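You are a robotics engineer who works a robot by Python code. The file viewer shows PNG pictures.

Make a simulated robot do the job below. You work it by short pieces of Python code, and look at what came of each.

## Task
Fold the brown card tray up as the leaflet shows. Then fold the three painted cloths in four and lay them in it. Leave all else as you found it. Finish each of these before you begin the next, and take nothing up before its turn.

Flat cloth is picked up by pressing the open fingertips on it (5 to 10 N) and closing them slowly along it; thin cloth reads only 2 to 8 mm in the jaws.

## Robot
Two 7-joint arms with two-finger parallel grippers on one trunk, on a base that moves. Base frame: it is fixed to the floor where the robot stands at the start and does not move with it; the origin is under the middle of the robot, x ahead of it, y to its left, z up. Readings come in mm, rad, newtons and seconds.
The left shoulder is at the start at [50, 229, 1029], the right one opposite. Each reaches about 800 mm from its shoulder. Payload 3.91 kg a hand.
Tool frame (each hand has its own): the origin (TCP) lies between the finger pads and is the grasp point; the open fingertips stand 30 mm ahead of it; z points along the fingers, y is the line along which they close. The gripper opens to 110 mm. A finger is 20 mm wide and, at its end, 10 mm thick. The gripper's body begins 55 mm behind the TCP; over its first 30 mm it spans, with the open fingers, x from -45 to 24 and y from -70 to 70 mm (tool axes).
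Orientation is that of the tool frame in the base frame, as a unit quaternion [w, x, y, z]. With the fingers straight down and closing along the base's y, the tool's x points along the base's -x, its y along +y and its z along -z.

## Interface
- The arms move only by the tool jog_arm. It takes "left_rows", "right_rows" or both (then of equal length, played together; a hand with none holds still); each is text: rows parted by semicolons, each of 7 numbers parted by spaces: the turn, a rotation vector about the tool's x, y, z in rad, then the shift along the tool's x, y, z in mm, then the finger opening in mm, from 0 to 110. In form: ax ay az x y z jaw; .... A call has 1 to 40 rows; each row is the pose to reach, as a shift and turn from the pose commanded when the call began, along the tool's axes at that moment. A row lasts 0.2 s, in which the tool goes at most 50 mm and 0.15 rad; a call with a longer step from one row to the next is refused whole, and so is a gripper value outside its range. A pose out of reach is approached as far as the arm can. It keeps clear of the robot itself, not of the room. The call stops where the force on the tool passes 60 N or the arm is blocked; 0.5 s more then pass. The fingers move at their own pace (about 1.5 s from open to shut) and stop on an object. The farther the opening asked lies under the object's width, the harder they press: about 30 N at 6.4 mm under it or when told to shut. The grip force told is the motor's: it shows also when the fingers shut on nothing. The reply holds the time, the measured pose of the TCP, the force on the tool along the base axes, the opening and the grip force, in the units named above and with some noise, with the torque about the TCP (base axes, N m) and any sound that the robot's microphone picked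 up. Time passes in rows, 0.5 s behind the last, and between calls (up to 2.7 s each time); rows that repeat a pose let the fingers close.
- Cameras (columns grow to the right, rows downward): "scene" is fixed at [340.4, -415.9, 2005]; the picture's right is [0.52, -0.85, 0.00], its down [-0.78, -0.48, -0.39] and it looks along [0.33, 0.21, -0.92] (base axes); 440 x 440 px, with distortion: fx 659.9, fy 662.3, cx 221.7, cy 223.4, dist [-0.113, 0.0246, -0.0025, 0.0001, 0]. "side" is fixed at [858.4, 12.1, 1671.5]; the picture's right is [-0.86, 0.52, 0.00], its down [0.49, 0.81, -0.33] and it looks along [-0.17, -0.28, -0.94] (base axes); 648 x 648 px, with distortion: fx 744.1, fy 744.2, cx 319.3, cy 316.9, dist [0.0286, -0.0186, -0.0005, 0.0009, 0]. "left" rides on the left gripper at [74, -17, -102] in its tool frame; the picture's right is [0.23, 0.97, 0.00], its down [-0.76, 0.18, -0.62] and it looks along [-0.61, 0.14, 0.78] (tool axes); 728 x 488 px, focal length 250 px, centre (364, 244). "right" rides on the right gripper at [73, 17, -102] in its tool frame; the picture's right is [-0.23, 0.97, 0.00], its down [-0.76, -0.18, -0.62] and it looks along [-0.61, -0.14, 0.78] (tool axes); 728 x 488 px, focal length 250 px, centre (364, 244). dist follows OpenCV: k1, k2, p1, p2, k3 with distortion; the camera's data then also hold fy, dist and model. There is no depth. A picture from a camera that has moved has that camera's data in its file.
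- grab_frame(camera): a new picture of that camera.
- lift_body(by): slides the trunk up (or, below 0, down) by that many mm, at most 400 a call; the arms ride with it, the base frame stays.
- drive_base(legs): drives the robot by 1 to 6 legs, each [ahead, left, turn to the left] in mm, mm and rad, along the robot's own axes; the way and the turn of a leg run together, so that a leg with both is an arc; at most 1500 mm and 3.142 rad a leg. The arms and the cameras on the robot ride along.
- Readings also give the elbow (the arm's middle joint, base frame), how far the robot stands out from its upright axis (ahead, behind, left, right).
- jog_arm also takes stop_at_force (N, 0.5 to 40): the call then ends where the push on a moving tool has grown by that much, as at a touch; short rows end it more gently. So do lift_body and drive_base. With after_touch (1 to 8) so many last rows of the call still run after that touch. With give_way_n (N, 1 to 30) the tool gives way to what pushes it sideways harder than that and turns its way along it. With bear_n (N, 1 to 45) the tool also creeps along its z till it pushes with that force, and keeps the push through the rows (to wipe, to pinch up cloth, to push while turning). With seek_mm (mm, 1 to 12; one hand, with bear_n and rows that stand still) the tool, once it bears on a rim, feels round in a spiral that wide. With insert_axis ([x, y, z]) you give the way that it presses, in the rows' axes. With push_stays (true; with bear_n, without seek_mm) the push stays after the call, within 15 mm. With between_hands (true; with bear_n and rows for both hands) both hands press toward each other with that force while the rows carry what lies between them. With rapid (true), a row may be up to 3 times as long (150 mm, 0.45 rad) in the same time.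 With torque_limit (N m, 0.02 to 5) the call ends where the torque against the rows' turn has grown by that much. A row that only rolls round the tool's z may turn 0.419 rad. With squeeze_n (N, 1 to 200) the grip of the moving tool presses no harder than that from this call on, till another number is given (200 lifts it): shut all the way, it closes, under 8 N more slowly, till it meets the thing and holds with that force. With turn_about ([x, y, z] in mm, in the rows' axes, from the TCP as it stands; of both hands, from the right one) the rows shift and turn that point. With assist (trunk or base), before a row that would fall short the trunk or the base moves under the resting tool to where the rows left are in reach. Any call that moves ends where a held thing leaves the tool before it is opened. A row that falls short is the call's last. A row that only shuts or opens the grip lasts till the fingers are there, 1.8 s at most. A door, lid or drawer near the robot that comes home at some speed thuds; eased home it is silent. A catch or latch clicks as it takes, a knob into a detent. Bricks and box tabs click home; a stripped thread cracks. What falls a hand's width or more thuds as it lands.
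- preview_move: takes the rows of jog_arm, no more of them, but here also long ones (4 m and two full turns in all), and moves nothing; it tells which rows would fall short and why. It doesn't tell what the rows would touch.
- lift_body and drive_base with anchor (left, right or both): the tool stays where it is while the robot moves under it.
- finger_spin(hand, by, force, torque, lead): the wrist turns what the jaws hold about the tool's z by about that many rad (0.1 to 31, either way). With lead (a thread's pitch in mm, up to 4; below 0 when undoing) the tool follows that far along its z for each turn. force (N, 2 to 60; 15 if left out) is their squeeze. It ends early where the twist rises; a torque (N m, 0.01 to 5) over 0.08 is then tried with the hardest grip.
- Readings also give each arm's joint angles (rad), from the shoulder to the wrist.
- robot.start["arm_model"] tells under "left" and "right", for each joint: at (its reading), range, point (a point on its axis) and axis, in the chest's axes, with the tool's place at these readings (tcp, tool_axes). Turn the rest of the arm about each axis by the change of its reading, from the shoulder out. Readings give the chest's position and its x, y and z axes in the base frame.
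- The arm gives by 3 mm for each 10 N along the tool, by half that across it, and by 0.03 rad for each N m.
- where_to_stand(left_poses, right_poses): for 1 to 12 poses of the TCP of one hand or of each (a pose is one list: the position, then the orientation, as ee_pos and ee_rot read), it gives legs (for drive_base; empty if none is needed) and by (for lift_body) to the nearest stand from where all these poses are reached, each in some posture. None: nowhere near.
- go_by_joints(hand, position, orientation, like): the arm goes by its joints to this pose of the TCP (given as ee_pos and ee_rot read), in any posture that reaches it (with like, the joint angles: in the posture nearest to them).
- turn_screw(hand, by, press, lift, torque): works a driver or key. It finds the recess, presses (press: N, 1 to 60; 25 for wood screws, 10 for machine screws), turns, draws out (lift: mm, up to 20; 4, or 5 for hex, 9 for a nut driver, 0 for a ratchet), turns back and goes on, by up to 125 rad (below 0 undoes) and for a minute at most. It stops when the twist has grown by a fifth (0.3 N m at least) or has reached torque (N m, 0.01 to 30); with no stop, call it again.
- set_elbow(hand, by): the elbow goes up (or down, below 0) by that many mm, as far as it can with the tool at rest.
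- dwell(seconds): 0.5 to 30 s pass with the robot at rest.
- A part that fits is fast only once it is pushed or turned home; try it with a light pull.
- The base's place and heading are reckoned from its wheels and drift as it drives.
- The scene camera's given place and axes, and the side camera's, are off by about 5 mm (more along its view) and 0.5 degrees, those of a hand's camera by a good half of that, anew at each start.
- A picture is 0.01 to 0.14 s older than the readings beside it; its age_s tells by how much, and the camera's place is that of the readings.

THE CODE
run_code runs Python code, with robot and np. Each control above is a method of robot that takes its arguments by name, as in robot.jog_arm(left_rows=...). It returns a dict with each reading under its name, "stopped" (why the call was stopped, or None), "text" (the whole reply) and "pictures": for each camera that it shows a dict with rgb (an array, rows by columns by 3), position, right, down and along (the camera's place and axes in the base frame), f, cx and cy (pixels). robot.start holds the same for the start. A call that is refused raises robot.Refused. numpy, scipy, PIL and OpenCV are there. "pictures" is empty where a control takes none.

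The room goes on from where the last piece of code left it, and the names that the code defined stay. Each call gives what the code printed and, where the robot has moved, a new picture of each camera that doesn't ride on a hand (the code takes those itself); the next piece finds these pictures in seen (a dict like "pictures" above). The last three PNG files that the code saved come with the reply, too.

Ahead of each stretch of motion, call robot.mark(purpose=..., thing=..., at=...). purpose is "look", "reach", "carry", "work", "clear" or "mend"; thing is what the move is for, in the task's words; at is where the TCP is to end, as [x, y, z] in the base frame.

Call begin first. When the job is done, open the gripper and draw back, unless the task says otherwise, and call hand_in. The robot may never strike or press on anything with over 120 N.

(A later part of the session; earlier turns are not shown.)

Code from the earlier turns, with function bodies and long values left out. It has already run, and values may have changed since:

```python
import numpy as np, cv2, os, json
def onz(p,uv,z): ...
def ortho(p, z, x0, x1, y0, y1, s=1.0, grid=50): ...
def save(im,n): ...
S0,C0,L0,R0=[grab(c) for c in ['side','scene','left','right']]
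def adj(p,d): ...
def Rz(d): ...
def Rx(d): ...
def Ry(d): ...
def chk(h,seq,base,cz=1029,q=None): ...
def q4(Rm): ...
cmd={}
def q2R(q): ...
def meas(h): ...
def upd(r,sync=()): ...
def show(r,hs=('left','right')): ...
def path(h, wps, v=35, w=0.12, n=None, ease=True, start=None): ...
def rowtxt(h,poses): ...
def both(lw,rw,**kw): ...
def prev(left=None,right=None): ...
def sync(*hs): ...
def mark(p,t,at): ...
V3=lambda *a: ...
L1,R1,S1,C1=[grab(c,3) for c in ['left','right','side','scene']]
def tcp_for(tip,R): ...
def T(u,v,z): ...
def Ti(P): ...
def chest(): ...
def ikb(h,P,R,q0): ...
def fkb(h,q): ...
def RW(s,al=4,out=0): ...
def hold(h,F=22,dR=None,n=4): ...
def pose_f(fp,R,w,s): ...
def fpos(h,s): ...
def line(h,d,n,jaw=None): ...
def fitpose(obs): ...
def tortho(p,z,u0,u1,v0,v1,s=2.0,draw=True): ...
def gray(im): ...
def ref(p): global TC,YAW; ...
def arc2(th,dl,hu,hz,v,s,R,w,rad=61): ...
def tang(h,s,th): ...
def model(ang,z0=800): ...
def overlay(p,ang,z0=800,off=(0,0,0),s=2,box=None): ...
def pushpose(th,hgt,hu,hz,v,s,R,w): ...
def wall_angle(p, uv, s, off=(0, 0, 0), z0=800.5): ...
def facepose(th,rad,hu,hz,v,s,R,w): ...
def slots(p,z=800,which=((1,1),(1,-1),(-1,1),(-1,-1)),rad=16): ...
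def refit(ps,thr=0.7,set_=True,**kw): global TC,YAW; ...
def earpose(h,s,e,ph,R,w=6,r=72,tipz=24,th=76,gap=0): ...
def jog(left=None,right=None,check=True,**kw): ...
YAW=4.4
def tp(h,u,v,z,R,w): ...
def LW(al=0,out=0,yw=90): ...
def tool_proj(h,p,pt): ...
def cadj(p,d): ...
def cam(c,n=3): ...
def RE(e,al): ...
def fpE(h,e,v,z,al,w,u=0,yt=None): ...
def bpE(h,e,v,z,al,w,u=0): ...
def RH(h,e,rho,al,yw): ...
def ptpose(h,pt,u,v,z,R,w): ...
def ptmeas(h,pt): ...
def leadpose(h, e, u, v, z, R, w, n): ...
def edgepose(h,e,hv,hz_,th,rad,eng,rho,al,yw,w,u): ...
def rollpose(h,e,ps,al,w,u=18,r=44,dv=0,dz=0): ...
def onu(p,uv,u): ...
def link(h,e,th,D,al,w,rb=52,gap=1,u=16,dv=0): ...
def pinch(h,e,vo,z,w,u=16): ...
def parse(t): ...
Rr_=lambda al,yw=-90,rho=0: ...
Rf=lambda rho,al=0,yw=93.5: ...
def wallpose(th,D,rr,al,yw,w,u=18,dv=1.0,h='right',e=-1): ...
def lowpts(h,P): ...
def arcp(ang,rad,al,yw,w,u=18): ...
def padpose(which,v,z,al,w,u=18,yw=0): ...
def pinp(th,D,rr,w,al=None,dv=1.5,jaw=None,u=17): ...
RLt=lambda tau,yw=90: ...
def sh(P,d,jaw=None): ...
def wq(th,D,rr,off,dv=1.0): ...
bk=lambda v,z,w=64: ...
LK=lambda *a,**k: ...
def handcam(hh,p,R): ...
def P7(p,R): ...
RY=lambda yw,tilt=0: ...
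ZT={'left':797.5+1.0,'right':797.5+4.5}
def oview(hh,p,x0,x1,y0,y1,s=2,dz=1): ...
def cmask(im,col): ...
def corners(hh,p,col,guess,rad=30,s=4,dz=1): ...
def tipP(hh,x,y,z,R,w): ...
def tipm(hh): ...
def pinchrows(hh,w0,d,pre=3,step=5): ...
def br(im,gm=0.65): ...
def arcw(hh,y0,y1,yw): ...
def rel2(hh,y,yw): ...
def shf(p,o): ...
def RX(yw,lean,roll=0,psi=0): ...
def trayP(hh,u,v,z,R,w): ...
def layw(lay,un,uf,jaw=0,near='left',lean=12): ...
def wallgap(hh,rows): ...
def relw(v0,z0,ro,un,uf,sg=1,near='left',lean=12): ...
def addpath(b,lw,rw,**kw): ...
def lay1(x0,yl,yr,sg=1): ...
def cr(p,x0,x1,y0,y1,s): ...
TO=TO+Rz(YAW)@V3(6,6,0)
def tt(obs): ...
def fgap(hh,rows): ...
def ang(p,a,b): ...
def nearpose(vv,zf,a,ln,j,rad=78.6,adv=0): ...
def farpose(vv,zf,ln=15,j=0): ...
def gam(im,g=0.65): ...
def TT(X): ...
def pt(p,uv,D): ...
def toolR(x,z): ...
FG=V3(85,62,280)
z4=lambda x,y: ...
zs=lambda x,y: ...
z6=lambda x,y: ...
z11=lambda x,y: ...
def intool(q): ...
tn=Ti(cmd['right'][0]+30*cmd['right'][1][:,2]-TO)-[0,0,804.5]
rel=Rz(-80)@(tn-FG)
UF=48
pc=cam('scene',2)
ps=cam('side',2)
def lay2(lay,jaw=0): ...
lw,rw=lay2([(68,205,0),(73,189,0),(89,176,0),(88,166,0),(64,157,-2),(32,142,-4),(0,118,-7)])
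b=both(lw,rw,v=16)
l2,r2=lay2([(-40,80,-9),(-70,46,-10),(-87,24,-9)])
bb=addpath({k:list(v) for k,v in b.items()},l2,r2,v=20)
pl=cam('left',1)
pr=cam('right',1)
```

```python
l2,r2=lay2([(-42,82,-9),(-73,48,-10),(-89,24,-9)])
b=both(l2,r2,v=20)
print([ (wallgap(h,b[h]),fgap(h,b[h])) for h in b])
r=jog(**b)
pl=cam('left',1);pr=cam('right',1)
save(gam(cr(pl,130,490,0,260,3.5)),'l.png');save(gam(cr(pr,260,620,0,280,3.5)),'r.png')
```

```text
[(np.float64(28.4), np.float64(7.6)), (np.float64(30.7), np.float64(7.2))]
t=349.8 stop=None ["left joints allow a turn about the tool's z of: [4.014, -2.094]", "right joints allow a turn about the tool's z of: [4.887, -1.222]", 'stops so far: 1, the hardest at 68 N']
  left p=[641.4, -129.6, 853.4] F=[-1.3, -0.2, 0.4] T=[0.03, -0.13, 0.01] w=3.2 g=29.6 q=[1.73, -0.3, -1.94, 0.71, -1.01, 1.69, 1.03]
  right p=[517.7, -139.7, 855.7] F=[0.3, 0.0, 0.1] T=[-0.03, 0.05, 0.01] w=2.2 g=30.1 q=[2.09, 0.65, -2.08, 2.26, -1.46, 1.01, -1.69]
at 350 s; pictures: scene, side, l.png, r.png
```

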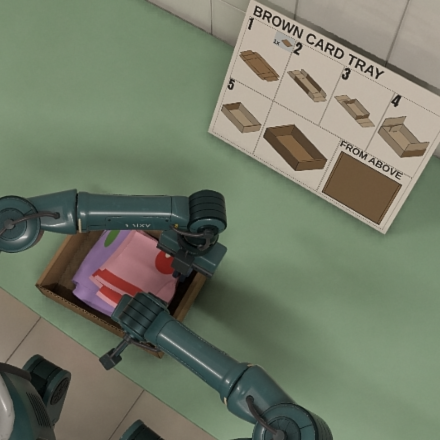

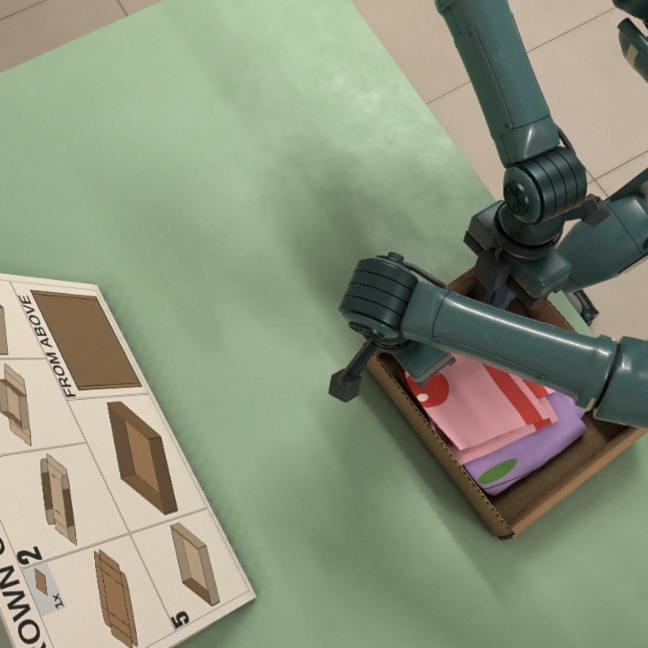

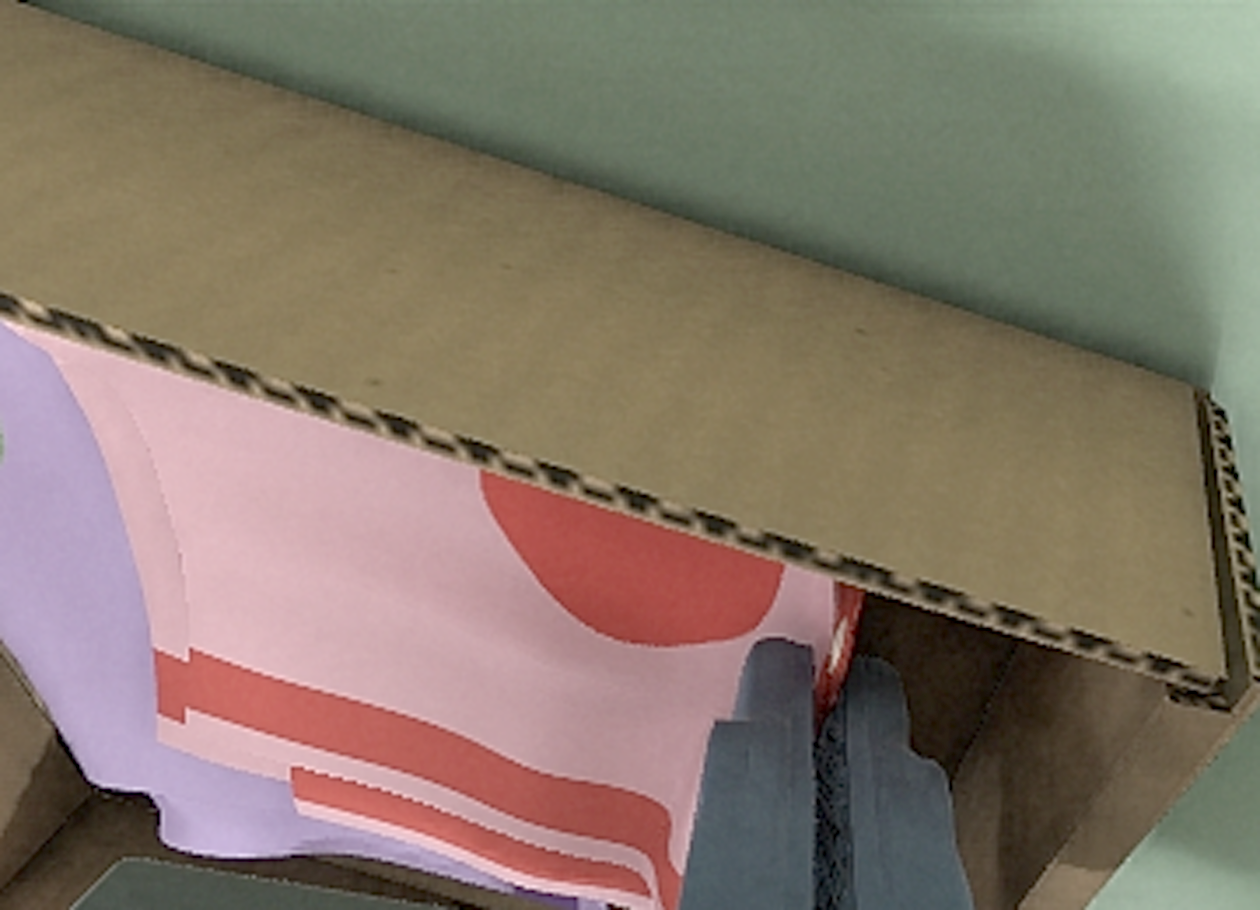

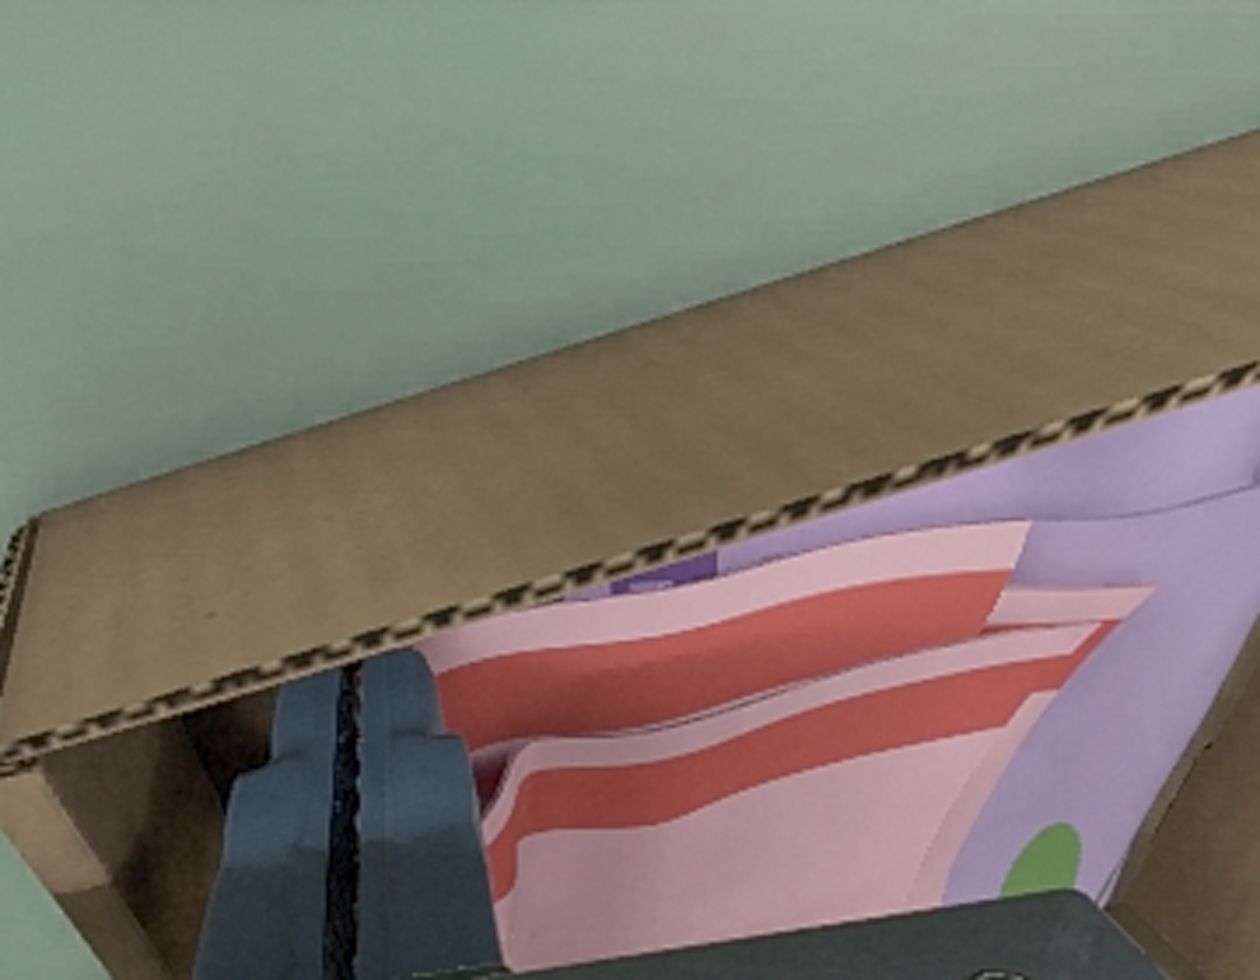

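```python
L=[];Rr_=[]
for v,z,ro,j in[(-87,24,-6,14),(-86,27,-4,18),(-86,40,-3,20),(-86,64,-2,22),(-84,92,0,26)]:
    l,r_=lay2([(v,z,ro)],j);L+=l;Rr_+=r_
b=dict(left=L,right=Rr_)
print([ (wallgap(h,b[h]),fgap(h,b[h])) for h in b])
mark('clear','pink cloth',Rr_[-1][0])
r=jog(**b)
pl=cam('left',1);pr=cam('right',1)
save(gam(cr(pl,130,490,0,260,3.5)),'l.png');save(gam(cr(pr,260,620,0,280,3.5)),'r.png')
```

```text
[(np.float64(30.5), np.float64(4.9)), (np.float64(34.1), np.float64(4.8))]
t=351.5 stop=None ["left joints allow a turn about the tool's z of: [4.014, -2.094]", "right joints allow a turn about the tool's z of: [5.236, -1.222]", 'stops so far: 1, the hardest at 68 N']
  left p=[640.5, -120.0, 921.9] F=[-0.7, -0.1, 0.2] T=[0.0, -0.08, -0.01] w=25.6 g=0.0 q=[1.85, -0.14, -1.82, 0.89, -0.95, 1.66, 1.06]
  right p=[517.6, -129.8, 924.5] F=[0.1, -0.2, 0.0] T=[0.02, 0.0, -0.01] w=25.8 g=0.0 q=[2.23, 0.54, -1.96, 2.16, -1.22, 1.24, -1.73]
at 351 s; pictures: scene, side, l.png, r.png
```

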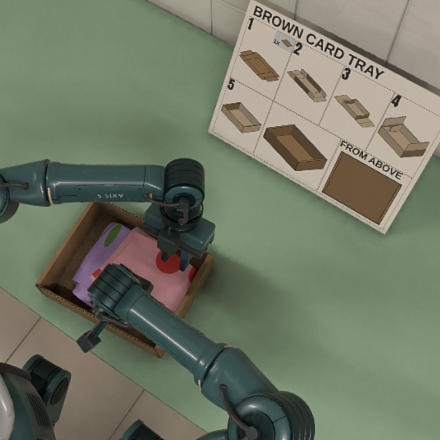

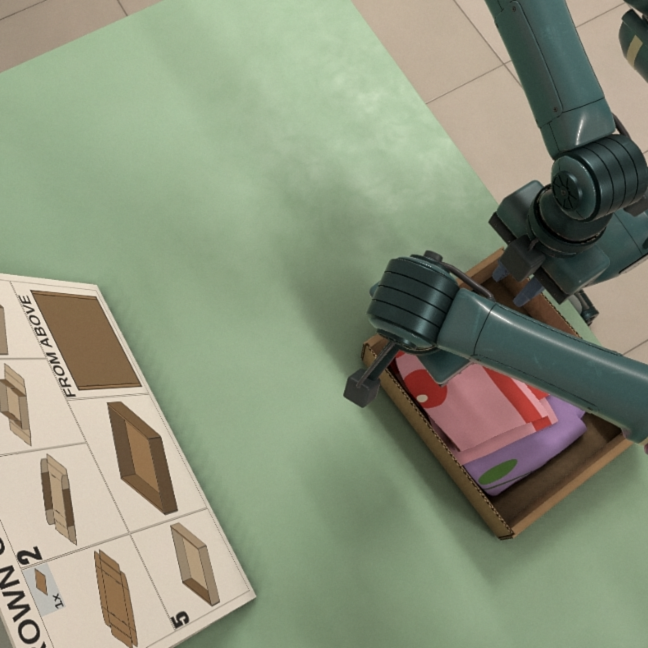

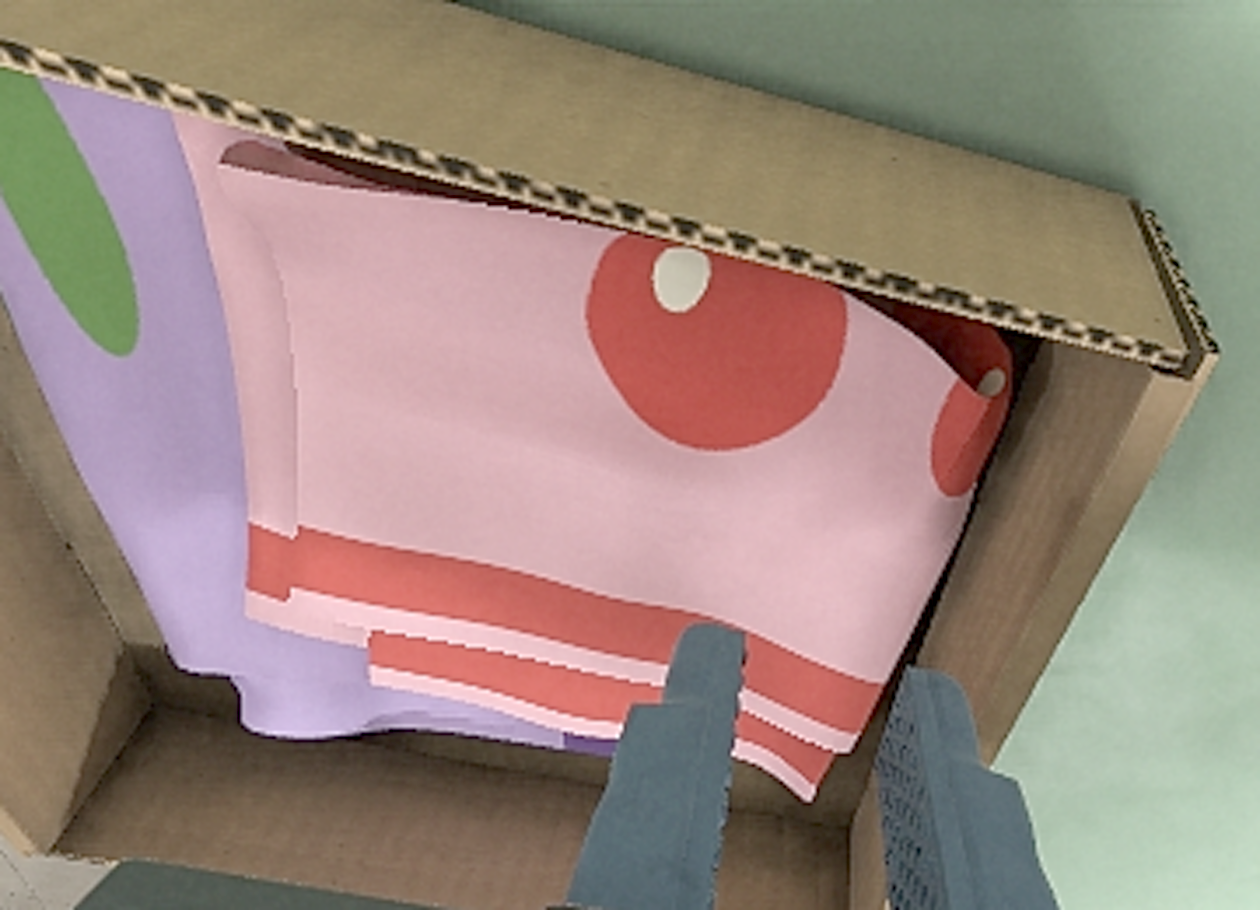

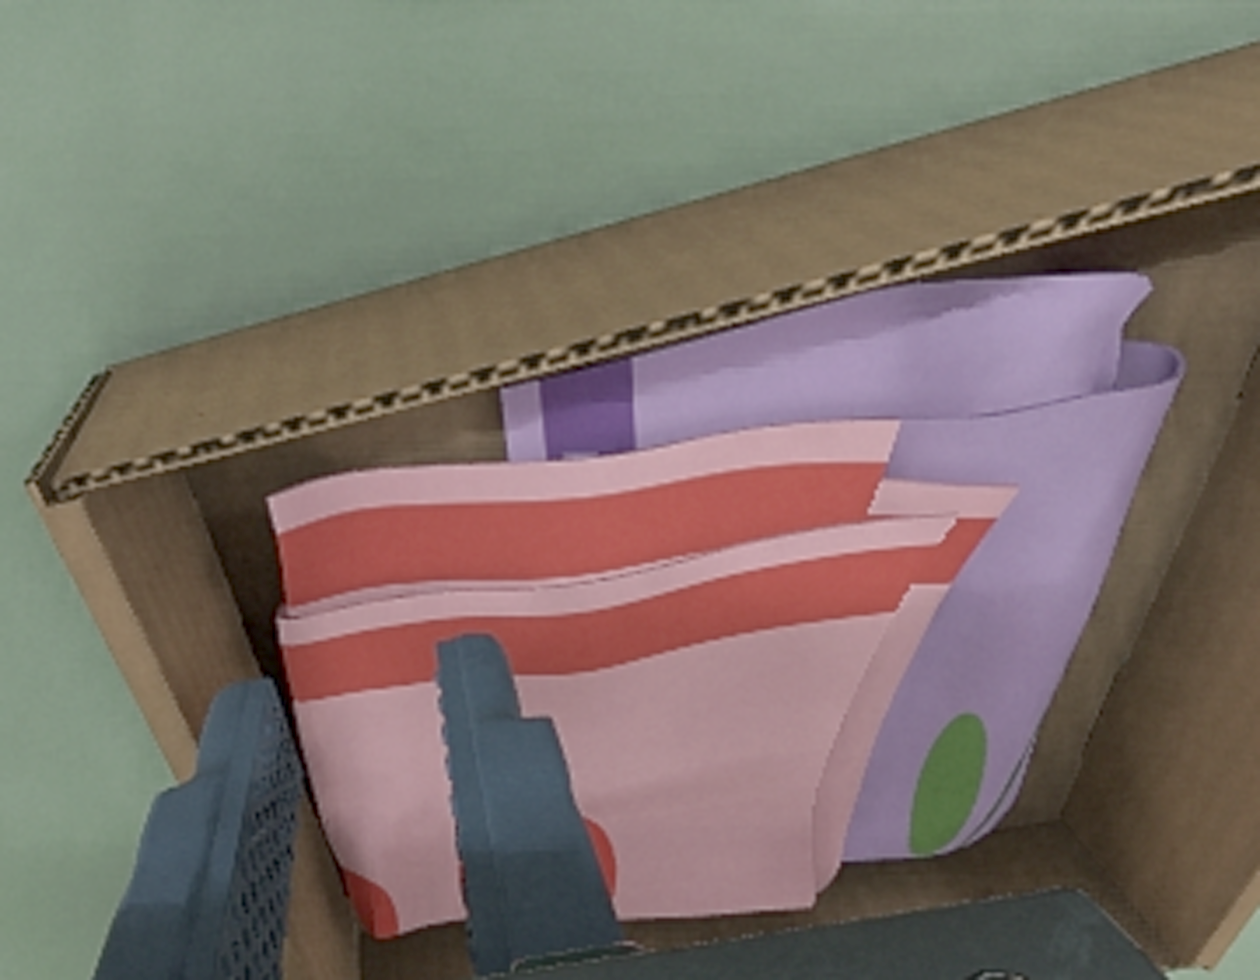

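```python
by=-45.2
lw=[tipP('left',625,-35,128,RX(168,-9),40),tipP('left',590,55,148,RX(125,-2),56),tipP('left',570,by+144,150,RY(90,0),66)]
rw=[tipP('right',522,-165,125,RX(-10,4),40),tipP('right',548,-186,146,RX(-52,1),56),tipP('right',570,by-144,150,RY(-90,0),66)]
b=both(lw,rw,v=40,w=0.14);print(len(b['left']))
mark('reach','yellow cloth',[595,763,830])
r=jog(**b)
ps=cam('side',2);pc=cam('scene',2)
r=robot.drive_base(legs=[[0,808,0]]);upd(r,('left','right'));show(r)
print([l for l in r['text'].split('\n') if l.startswith('robot x')])
pl=cam('left');pr=cam('right')
save(cv2.resize(pl['rgb'],None,fx=1.7,fy=1.7),'l.png');save(cv2.resize(pr['rgb'],None,fx=1.7,fy=1.7),'r.png')
ps=cam('side',2);pc=cam('scene',2)
save(np.hstack([cr(pc,25,225,180,380,4),cr(ps,350,648,240,538,800/298)]),'s.png')
```

```text
14
t=355.0 stop=None ["left joints allow a turn about the tool's z of: [2.618, -3.84]", "right joints allow a turn about the tool's z of: [3.84, -2.618]", 'stops so far: 1, the hardest at 68 N']
  left p=[569.7, 100.1, 978.6] F=[-0.4, -0.4, -0.1] T=[0.05, -0.04, -0.01] w=66.6 g=0.1 q=[1.99, 0.7, -1.63, 1.89, -1.2, 1.67, -0.39]
  right p=[569.8, -188.4, 981.9] F=[0.1, 0.1, 0.2] T=[-0.03, 0.0, -0.02] w=64.2 g=0.0 q=[2.44, 0.58, -2.19, 1.9, -0.91, 1.34, -0.56]
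t=362.3 stop=None ['stops so far: 1, the hardest at 68 N']
  left p=[571.0, 900.7, 978.5] F=[-0.4, -0.4, -0.5] T=[0.05, -0.04, -0.01] w=66.6 g=0.0 q=[1.99, 0.7, -1.63, 1.89, -1.2, 1.67, -0.39]
  right p=[564.9, 611.9, 981.9] F=[0.4, -0.2, 0.2] T=[0.02, 0.05, -0.01] w=64.2 g=0.0 q=[2.44, 0.58, -2.19, 1.9, -0.91, 1.34, -0.56]
['robot x, y, heading: [168.5, 762.8, -0.012]']
at 362 s; pictures: scene, side, l.png, r.png, s.png
```

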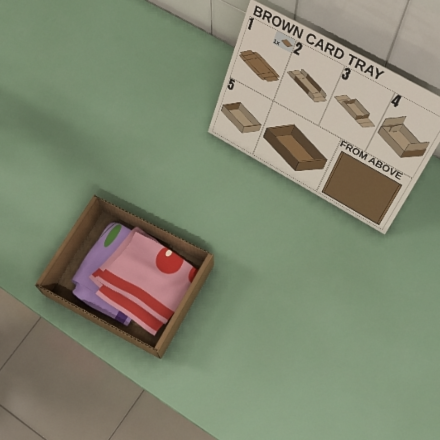

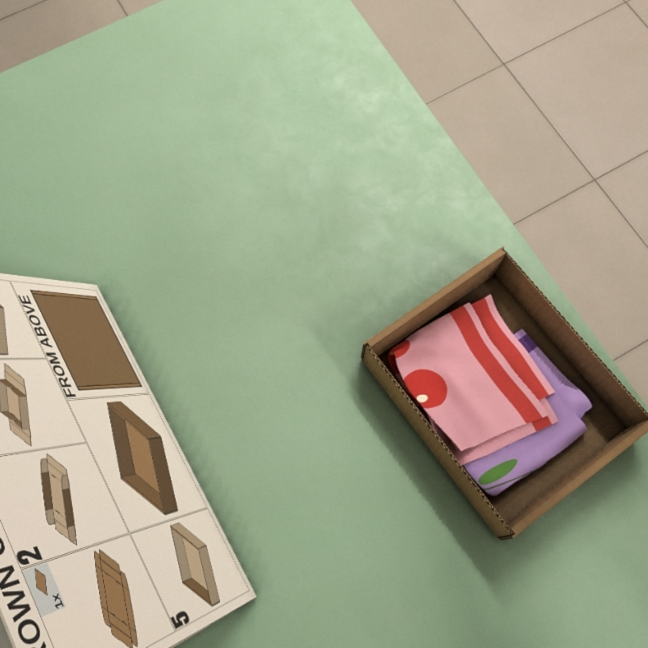

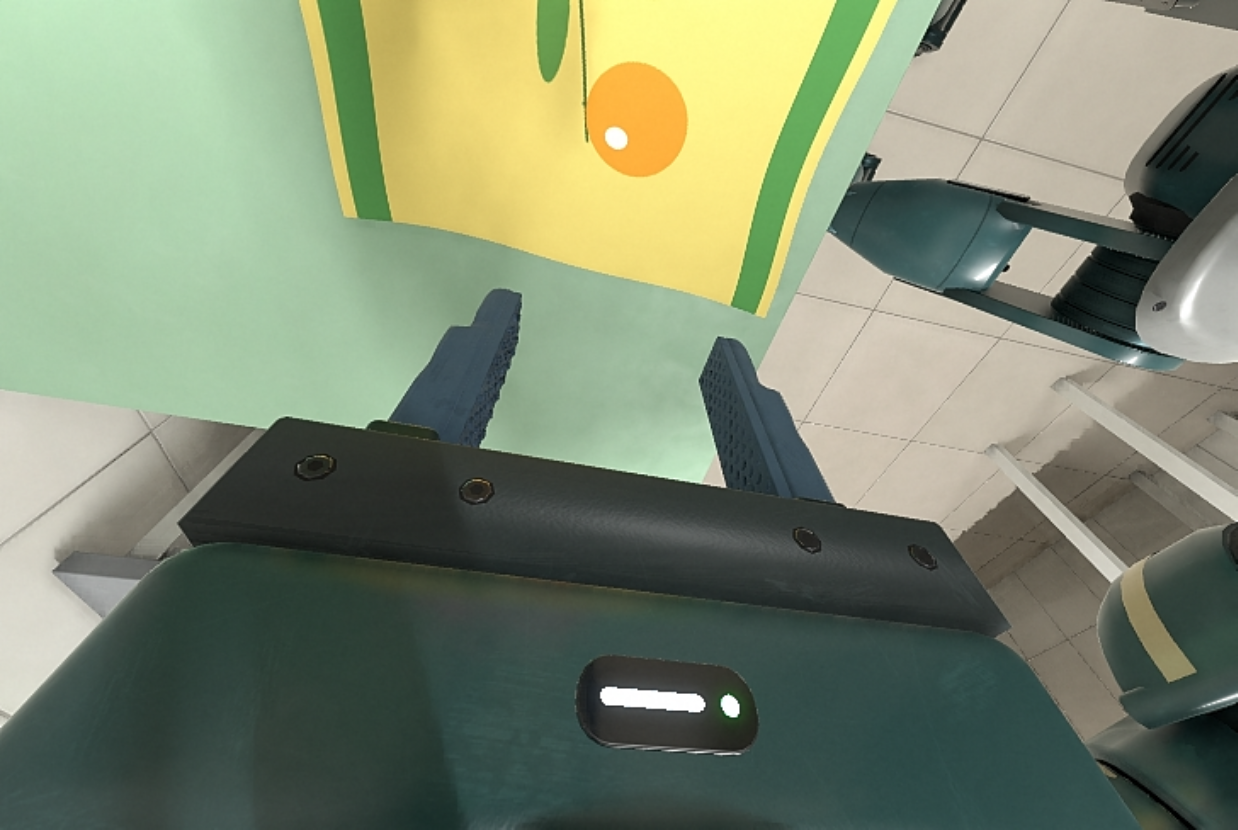

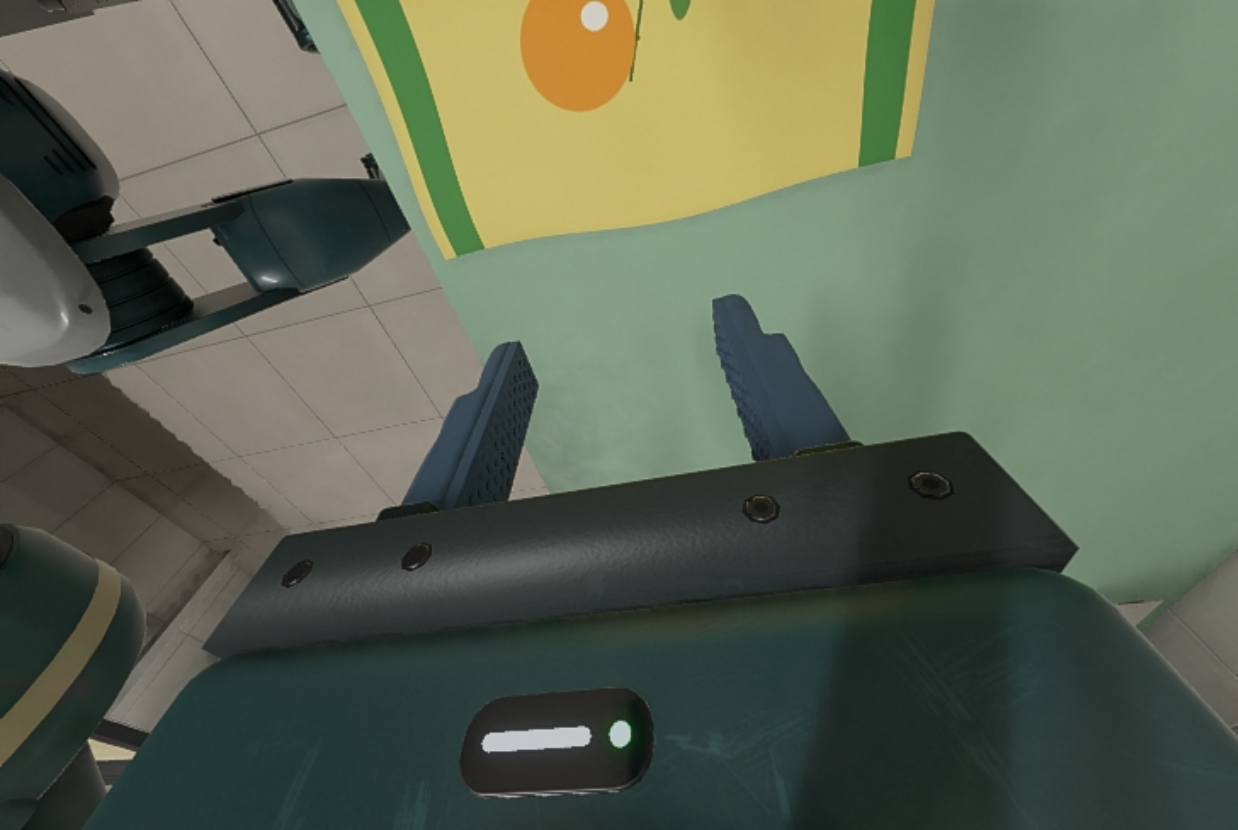

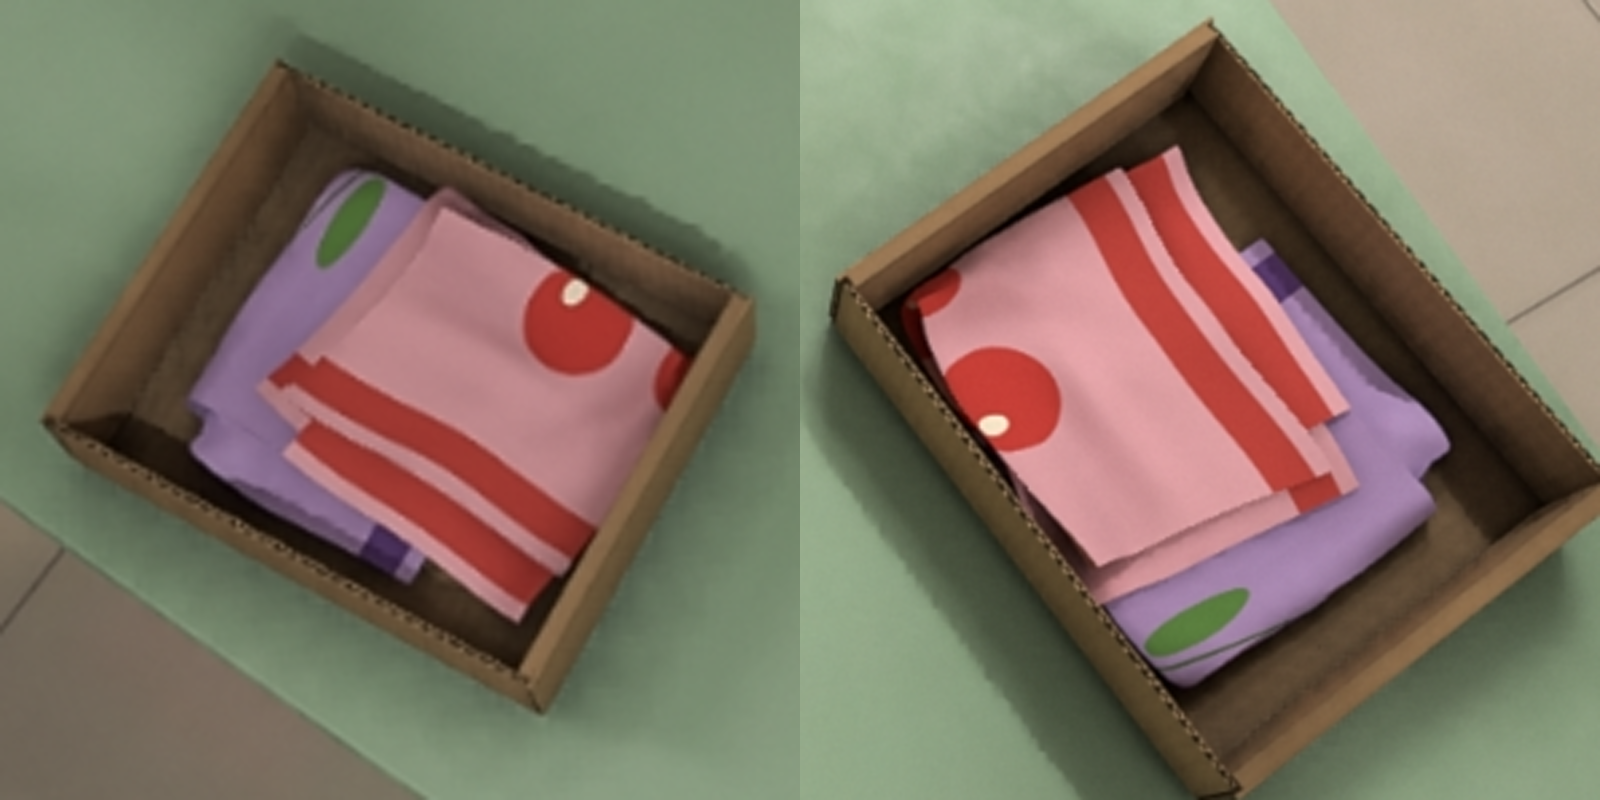

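```python
def oz(h,p,x,y,s=1.7): return np.round(onz(p,(x/s,y/s),ZT[h]+1),1)[:2]
print('L far',oz('left',pl,343,217),'L near',oz('left',pl,766,317),'L mid',[oz('left',pl,*q) for q in[(450,232),(510,248),(560,262),(610,274)]])
print('R near',oz('right',pr,446,259),'R far',oz('right',pr,911,156),'R mid',[oz('right',pr,*q) for q in[(620,229),(680,218),(740,201),(800,181)]])
a=oview('left',pl,420,790,750,980,2.4);b_=oview('right',pr,420,790,540,770,2.4)
save(np.hstack([a,b_]),'a.png')
```

```text
L far [737.6 932. ] L near [454.8 941.4] L mid [array([673.5, 927.7]), array([636.1, 930. ]), array([603.6, 932.4]), array([569.9, 933.5])]
R near [451.3 619.7] R far [732.2 607.7] R mid [array([564.7, 610. ]), array([601.7, 607.2]), array([637.7, 607.8]), array([672.2, 610. ])]
at 362 s; pictures: a.png
```

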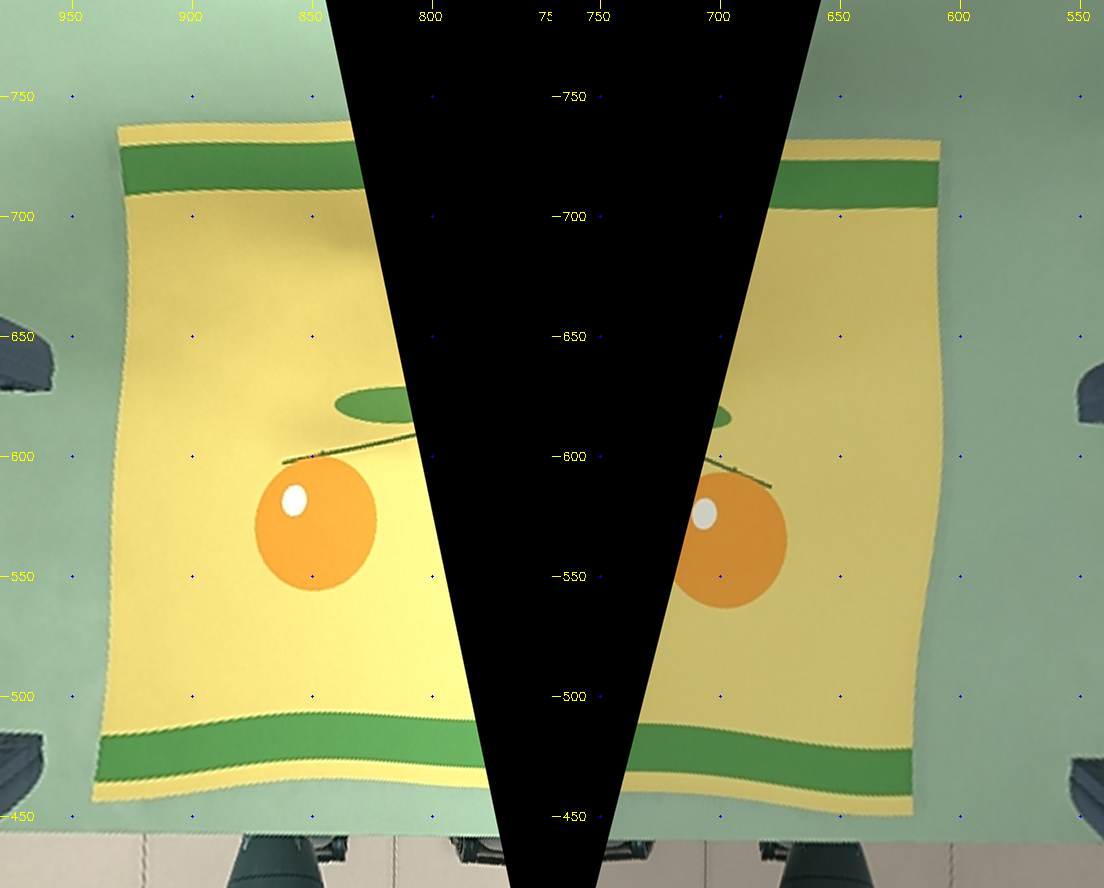

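```python
import types
ks=list(globals().keys())
i0=ks.index('corners')
for k in ks[i0-12:]:
    v=globals()[k]
    if isinstance(v,(types.FunctionType,types.ModuleType)): print(k,'fn');continue
    s=repr(v)
    if len(s)<260: print(k,'=',s.replace('\n',' '))
    else: print(k,type(v).__name__)
    if k=='inspect': break
```

```text
yl = 90
yr = -90
nm = 'apex'
tilt = 15
Rl_ = array([[-2.14478618e-16, -9.65925826e-01,  2.58819045e-01],        [-1.00000000e+00,  2.22044605e-16,  0.00000000e+00],        [-5.74693726e-17, -2.58819045e-01, -9.65925826e-01]])
Rr2 = array([[-2.14478618e-16,  9.65925826e-01,  2.58819045e-01],        [ 1.00000000e+00,  2.22044605e-16,  0.00000000e+00],        [-5.74693726e-17,  2.58819045e-01, -9.65925826e-01]])
RY fn
S6 dict
Sc6 dict
ZT = {'left': 798.5, 'right': 802.0}
oview fn
cmask fn
corners fn
cl = [array([ 564.2, -366.5])]
cr fn
tipP fn
tipm fn
W0 = 64
G = array([ 56.26259485, -13.41625053, 199.48665826])
pinchrows fn
br fn
arc = [(780, 14, 0), (762, 36, 1), (733, 64, 3), (700, 80, 5), (667, 64, 7), (632, 36, 9), (606, 14, 10)]
arcw fn
rel = array([-81.18042708,  14.70841229, -78.3760193 ])
rel2 fn
shf fn
Lq dict
lw2 list
rw2 list
im0 ndarray
lay = [(68, 200, 0), (79, 177, 0), (76, 164, 0), (54, 154, -2), (28, 141, -4)]
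hh = 'right'
yw = -90
dz = 1
RX fn
psi = 0
RN = array([[-0.97680708, -0.05233596,  0.20762676],        [-0.05119229,  0.99862953,  0.01088126],        [-0.20791169,  0.        , -0.9781476 ]])
RF = array([[ 9.76807083e-01,  5.23359562e-02, -2.07626755e-01],        [ 5.11922900e-02, -9.98629535e-01, -1.08812572e-02],        [-2.07911691e-01, -2.54618387e-17, -9.78147601e-01]])
TO = array([4.53588623, 7.93070475, 0.        ])
trayP fn
layw fn
wallgap fn
relw fn
addpath fn
hp ndarray
m ndarray
hi = np.float64(143.6666717529297)
RNt = array([[-0.97542436, -0.07456821,  0.20733285],        [-0.07293872,  0.99721592,  0.0155036 ],        [-0.20791169,  0.        , -0.9781476 ]])
RFt = array([[ 9.75424355e-01,  7.45682104e-02, -2.07332847e-01],        [ 7.29387161e-02, -9.97215915e-01, -1.55036027e-02],        [-2.07911691e-01, -2.54618387e-17, -9.78147601e-01]])
dv_ = array([ 0.07456821, -0.99721592,  0.        ])
tl = array([-40.42112079,  70.57006931,  12.        ])
tr_ = array([57.18583786, 65.67807336,  8.6       ])
un = -42
uf = 56
ps dict
Rl1 = array([[-0.03141076, -0.99950656,  0.        ],        [-0.99950656,  0.03141076,  0.        ],        [ 0.        ,  0.        , -1.        ]])
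Rr1 = array([[ 0.03141076,  0.99950656,  0.        ],        [ 0.99950656, -0.03141076,  0.        ],        [ 0.        ,  0.        , -1.        ]])
lay1 fn
pL = array([591., 587., 832.])
RL_ = array([[ 1.00000000e+00, -2.11304495e-16,  1.09700355e-17],        [-2.50179805e-16, -1.00000000e+00, -1.24313187e-17],        [ 1.58544733e-17,  6.11771791e-18, -1.00000000e+00]])
_ = 23.000000000000004
rowsL list
LE = 15
RN2 = array([[-0.96592583,  0.        ,  0.25881905],        [ 0.        ,  1.        ,  0.        ],        [-0.25881905,  0.        , -0.96592583]])
RF2 = array([[ 9.65925826e-01, -1.18291797e-16, -2.58819045e-01],        [-1.22464680e-16, -1.00000000e+00,  0.00000000e+00],        [-2.58819045e-01,  3.16961915e-17, -9.65925826e-01]])
pc dict
glob fn
uvs = [(127, 59), (256, 211), (421, 175)]
TO_old = array([-1. ,  1.5,  0. ])
PL dict
PR dict
tt fn
z = 92
fgap fn
UN = -36
UF = 48
W dict
W2 dict
bb dict
b_ ndarray
wps list
PR0 dict
ang fn
nearpose fn
farpose fn
gam fn
TT fn
z4 fn
xy = (490, 940)
toolR fn
PSI = 80
FG = array([ 85.,  62., 280.])
r_ = [(array([ 517.70415663, -130.27717471,  924.27638455]), array([[-0.98978282, -0.07456821,  0.12153005],        [-0.07401239,  0.99721592,  0.00908758],        [-0.12186934,  0.        , -0.99254615]]), 26)]
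h_ = array([-0.90894933,  0.37351188,  0.16      ])
n_ = array([-0.31465853, -0.86451721,  0.4       ])
K = array([ 42.7,  -6.5, 198.8])
rho = 65
be = 0
Rn = array([[-0.98610453, -0.07456821,  0.1484501 ],        [-0.07373734,  0.99721592,  0.01110056],        [-0.14886455,  0.        , -0.9888576 ]])
zs fn
PRa dict
z6 fn
z11 fn
intool fn
yy = -11.7
pg = array([ 608.87921774,  -46.77455912, 1015.39449053])
tn = array([ 56.41820832, -15.39302499, 201.6239807 ])
RAD = 113.79542844162285
fg = (48, 66, 244)
roll = 0
lay2 fn
l2 list
r2 list
ro = 0
j = 26
by = -45.2
oz fn
types fn
at 362 s; pictures: none, as the robot has not moved
```

View /tmp

```text
4.0K	/tmp
```

```python
a=ortho(L0,799,420,780,230,680,2.2);b_=ortho(L1,799,420,780,230,680,2.2)
save(np.vstack([a,b_]),'a.png')
print('yellow near right',np.round(onz(L0,(1432/2,507/2),799),1),'far right',np.round(onz(L1,(1365/2,604/2),799),1),np.round(onz(L0,(1160/2,697/2),799),1))
print('pink near',np.round(onz(L0,(515,201),799),1),np.round(onz(L0,(701.5,250.5),799),1),np.round(onz(L1,(715,42),799),1),'far',np.round(onz(L1,(514,263.5),799),1),np.round(onz(L1,(671,300),799),1))
```

```text
yellow near right [453.7 611.1 799. ] far right [729.5 601.6 799. ] [728.2 617.3 799. ]
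pink near [445.  267.3 799. ] [454.2 583.8 799. ] [442.8 268.8 799. ] far [716.3 255.  799. ] [729.8 576.2 799. ]
at 362 s; pictures: a.png
```

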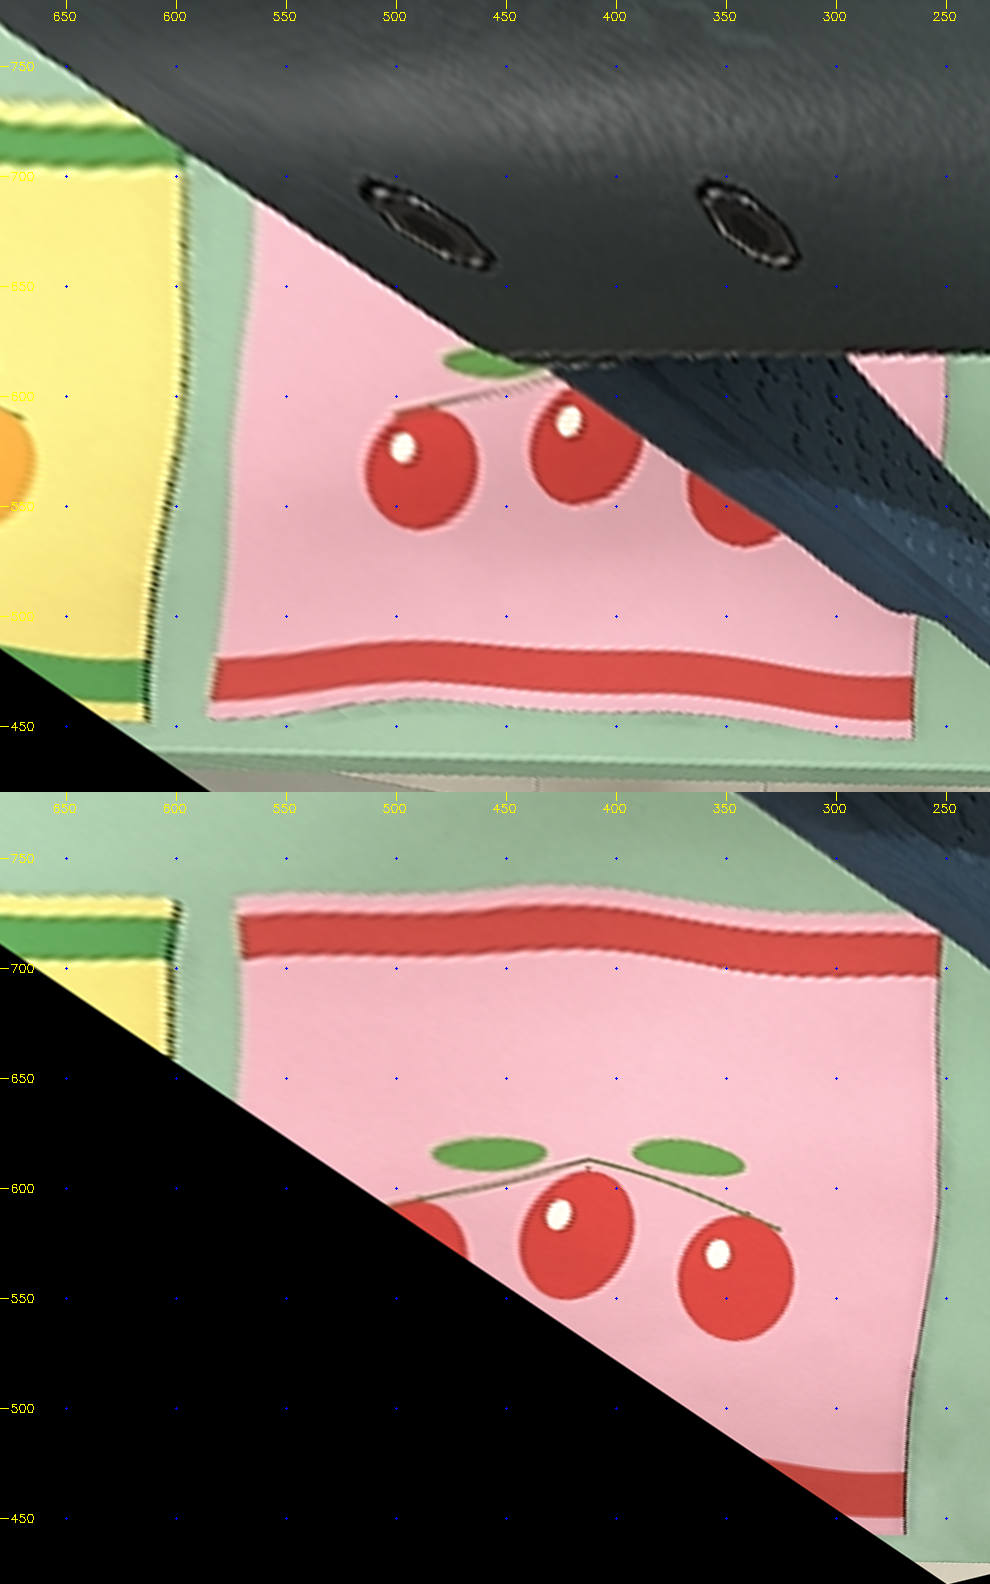

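```python
RLy=RY(88.7,0);RRy=RY(-91.3,0);W0=62
lw=[tipP('left',597,914,45,RLy,W0),tipP('left',600.5,916,4,RLy,W0)]
rw=[tipP('right',590.5,623,45,RRy,W0),tipP('right',593.7,624,4,RRy,W0)]
b=both(lw,rw,v=32)
mark('reach','yellow cloth',lw[-1][0])
r=jog(**b)
T0={h:(np.array(r[h+'_ft_force']),np.array(r[h+'_torque'])) for h in('left','right')}
mark('work','yellow cloth',lw[-1][0])
r=jog(left=[cmd['left']]*7,right=[cmd['right']]*7,bear_n=8,squeeze_n=25)
for h in T0: print(h,np.array(r[h+'_ft_force'])-T0[h][0],np.array(r[h+'_torque'])-T0[h][1],tipm(h),np.round(meas(h)[1][:,1],4))
pl=cam('left');pr=cam('right')
a=oview('left',pl,420,790,800,980,2.4);b_=oview('right',pr,420,790,560,740,2.4)
save(np.hstack([a,b_]),'a.png')
```

```text
t=363.9 stop=None ["left joints allow a turn about the tool's z of: [2.443, -3.491]", "right joints allow a turn about the tool's z of: [3.491, -2.618]", 'stops so far: 1, the hardest at 68 N']
  left p=[600.1, 915.6, 832.1] F=[-0.6, -0.2, -0.2] T=[0.02, -0.06, -0.01] w=63.6 g=0.1 q=[1.72, 0.72, -1.78, 1.88, -1.5, 1.43, -0.44]
  right p=[593.6, 624.0, 835.5] F=[0.3, -0.1, 0.3] T=[0.01, 0.03, -0.01] w=61.2 g=0.1 q=[2.07, 0.52, -2.22, 1.88, -1.23, 1.11, -0.43]
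t=365.5 stop=None ["left joints allow a turn about the tool's z of: [2.443, -3.665]", "right joints allow a turn about the tool's z of: [3.491, -2.618]", 'stops so far: 1, the hardest at 68 N']
  left p=[600.6, 915.5, 829.4] F=[-0.3, 0.8, 7.9] T=[0.06, 0.06, -0.03] w=62.6 g=0.1 q=[1.71, 0.72, -1.78, 1.88, -1.51, 1.43, -0.44]
  right p=[593.4, 623.8, 834.0] F=[-0.6, -1.1, 7.4] T=[-0.05, -0.02, -0.03] w=61.2 g=0.1 q=[2.07, 0.52, -2.22, 1.88, -1.24, 1.1, -0.43]
left [0.3 1.  8.1] [ 0.04  0.12 -0.02] [6.006e+02 9.155e+02 9.000e-01] [-0.9998  0.0198  0.0014]
right [-0.9 -1.   7.1] [-0.06 -0.05 -0.02] [593.4 623.8   2. ] [ 0.9997 -0.0255  0.0014]
at 366 s; pictures: scene, side, a.png
```

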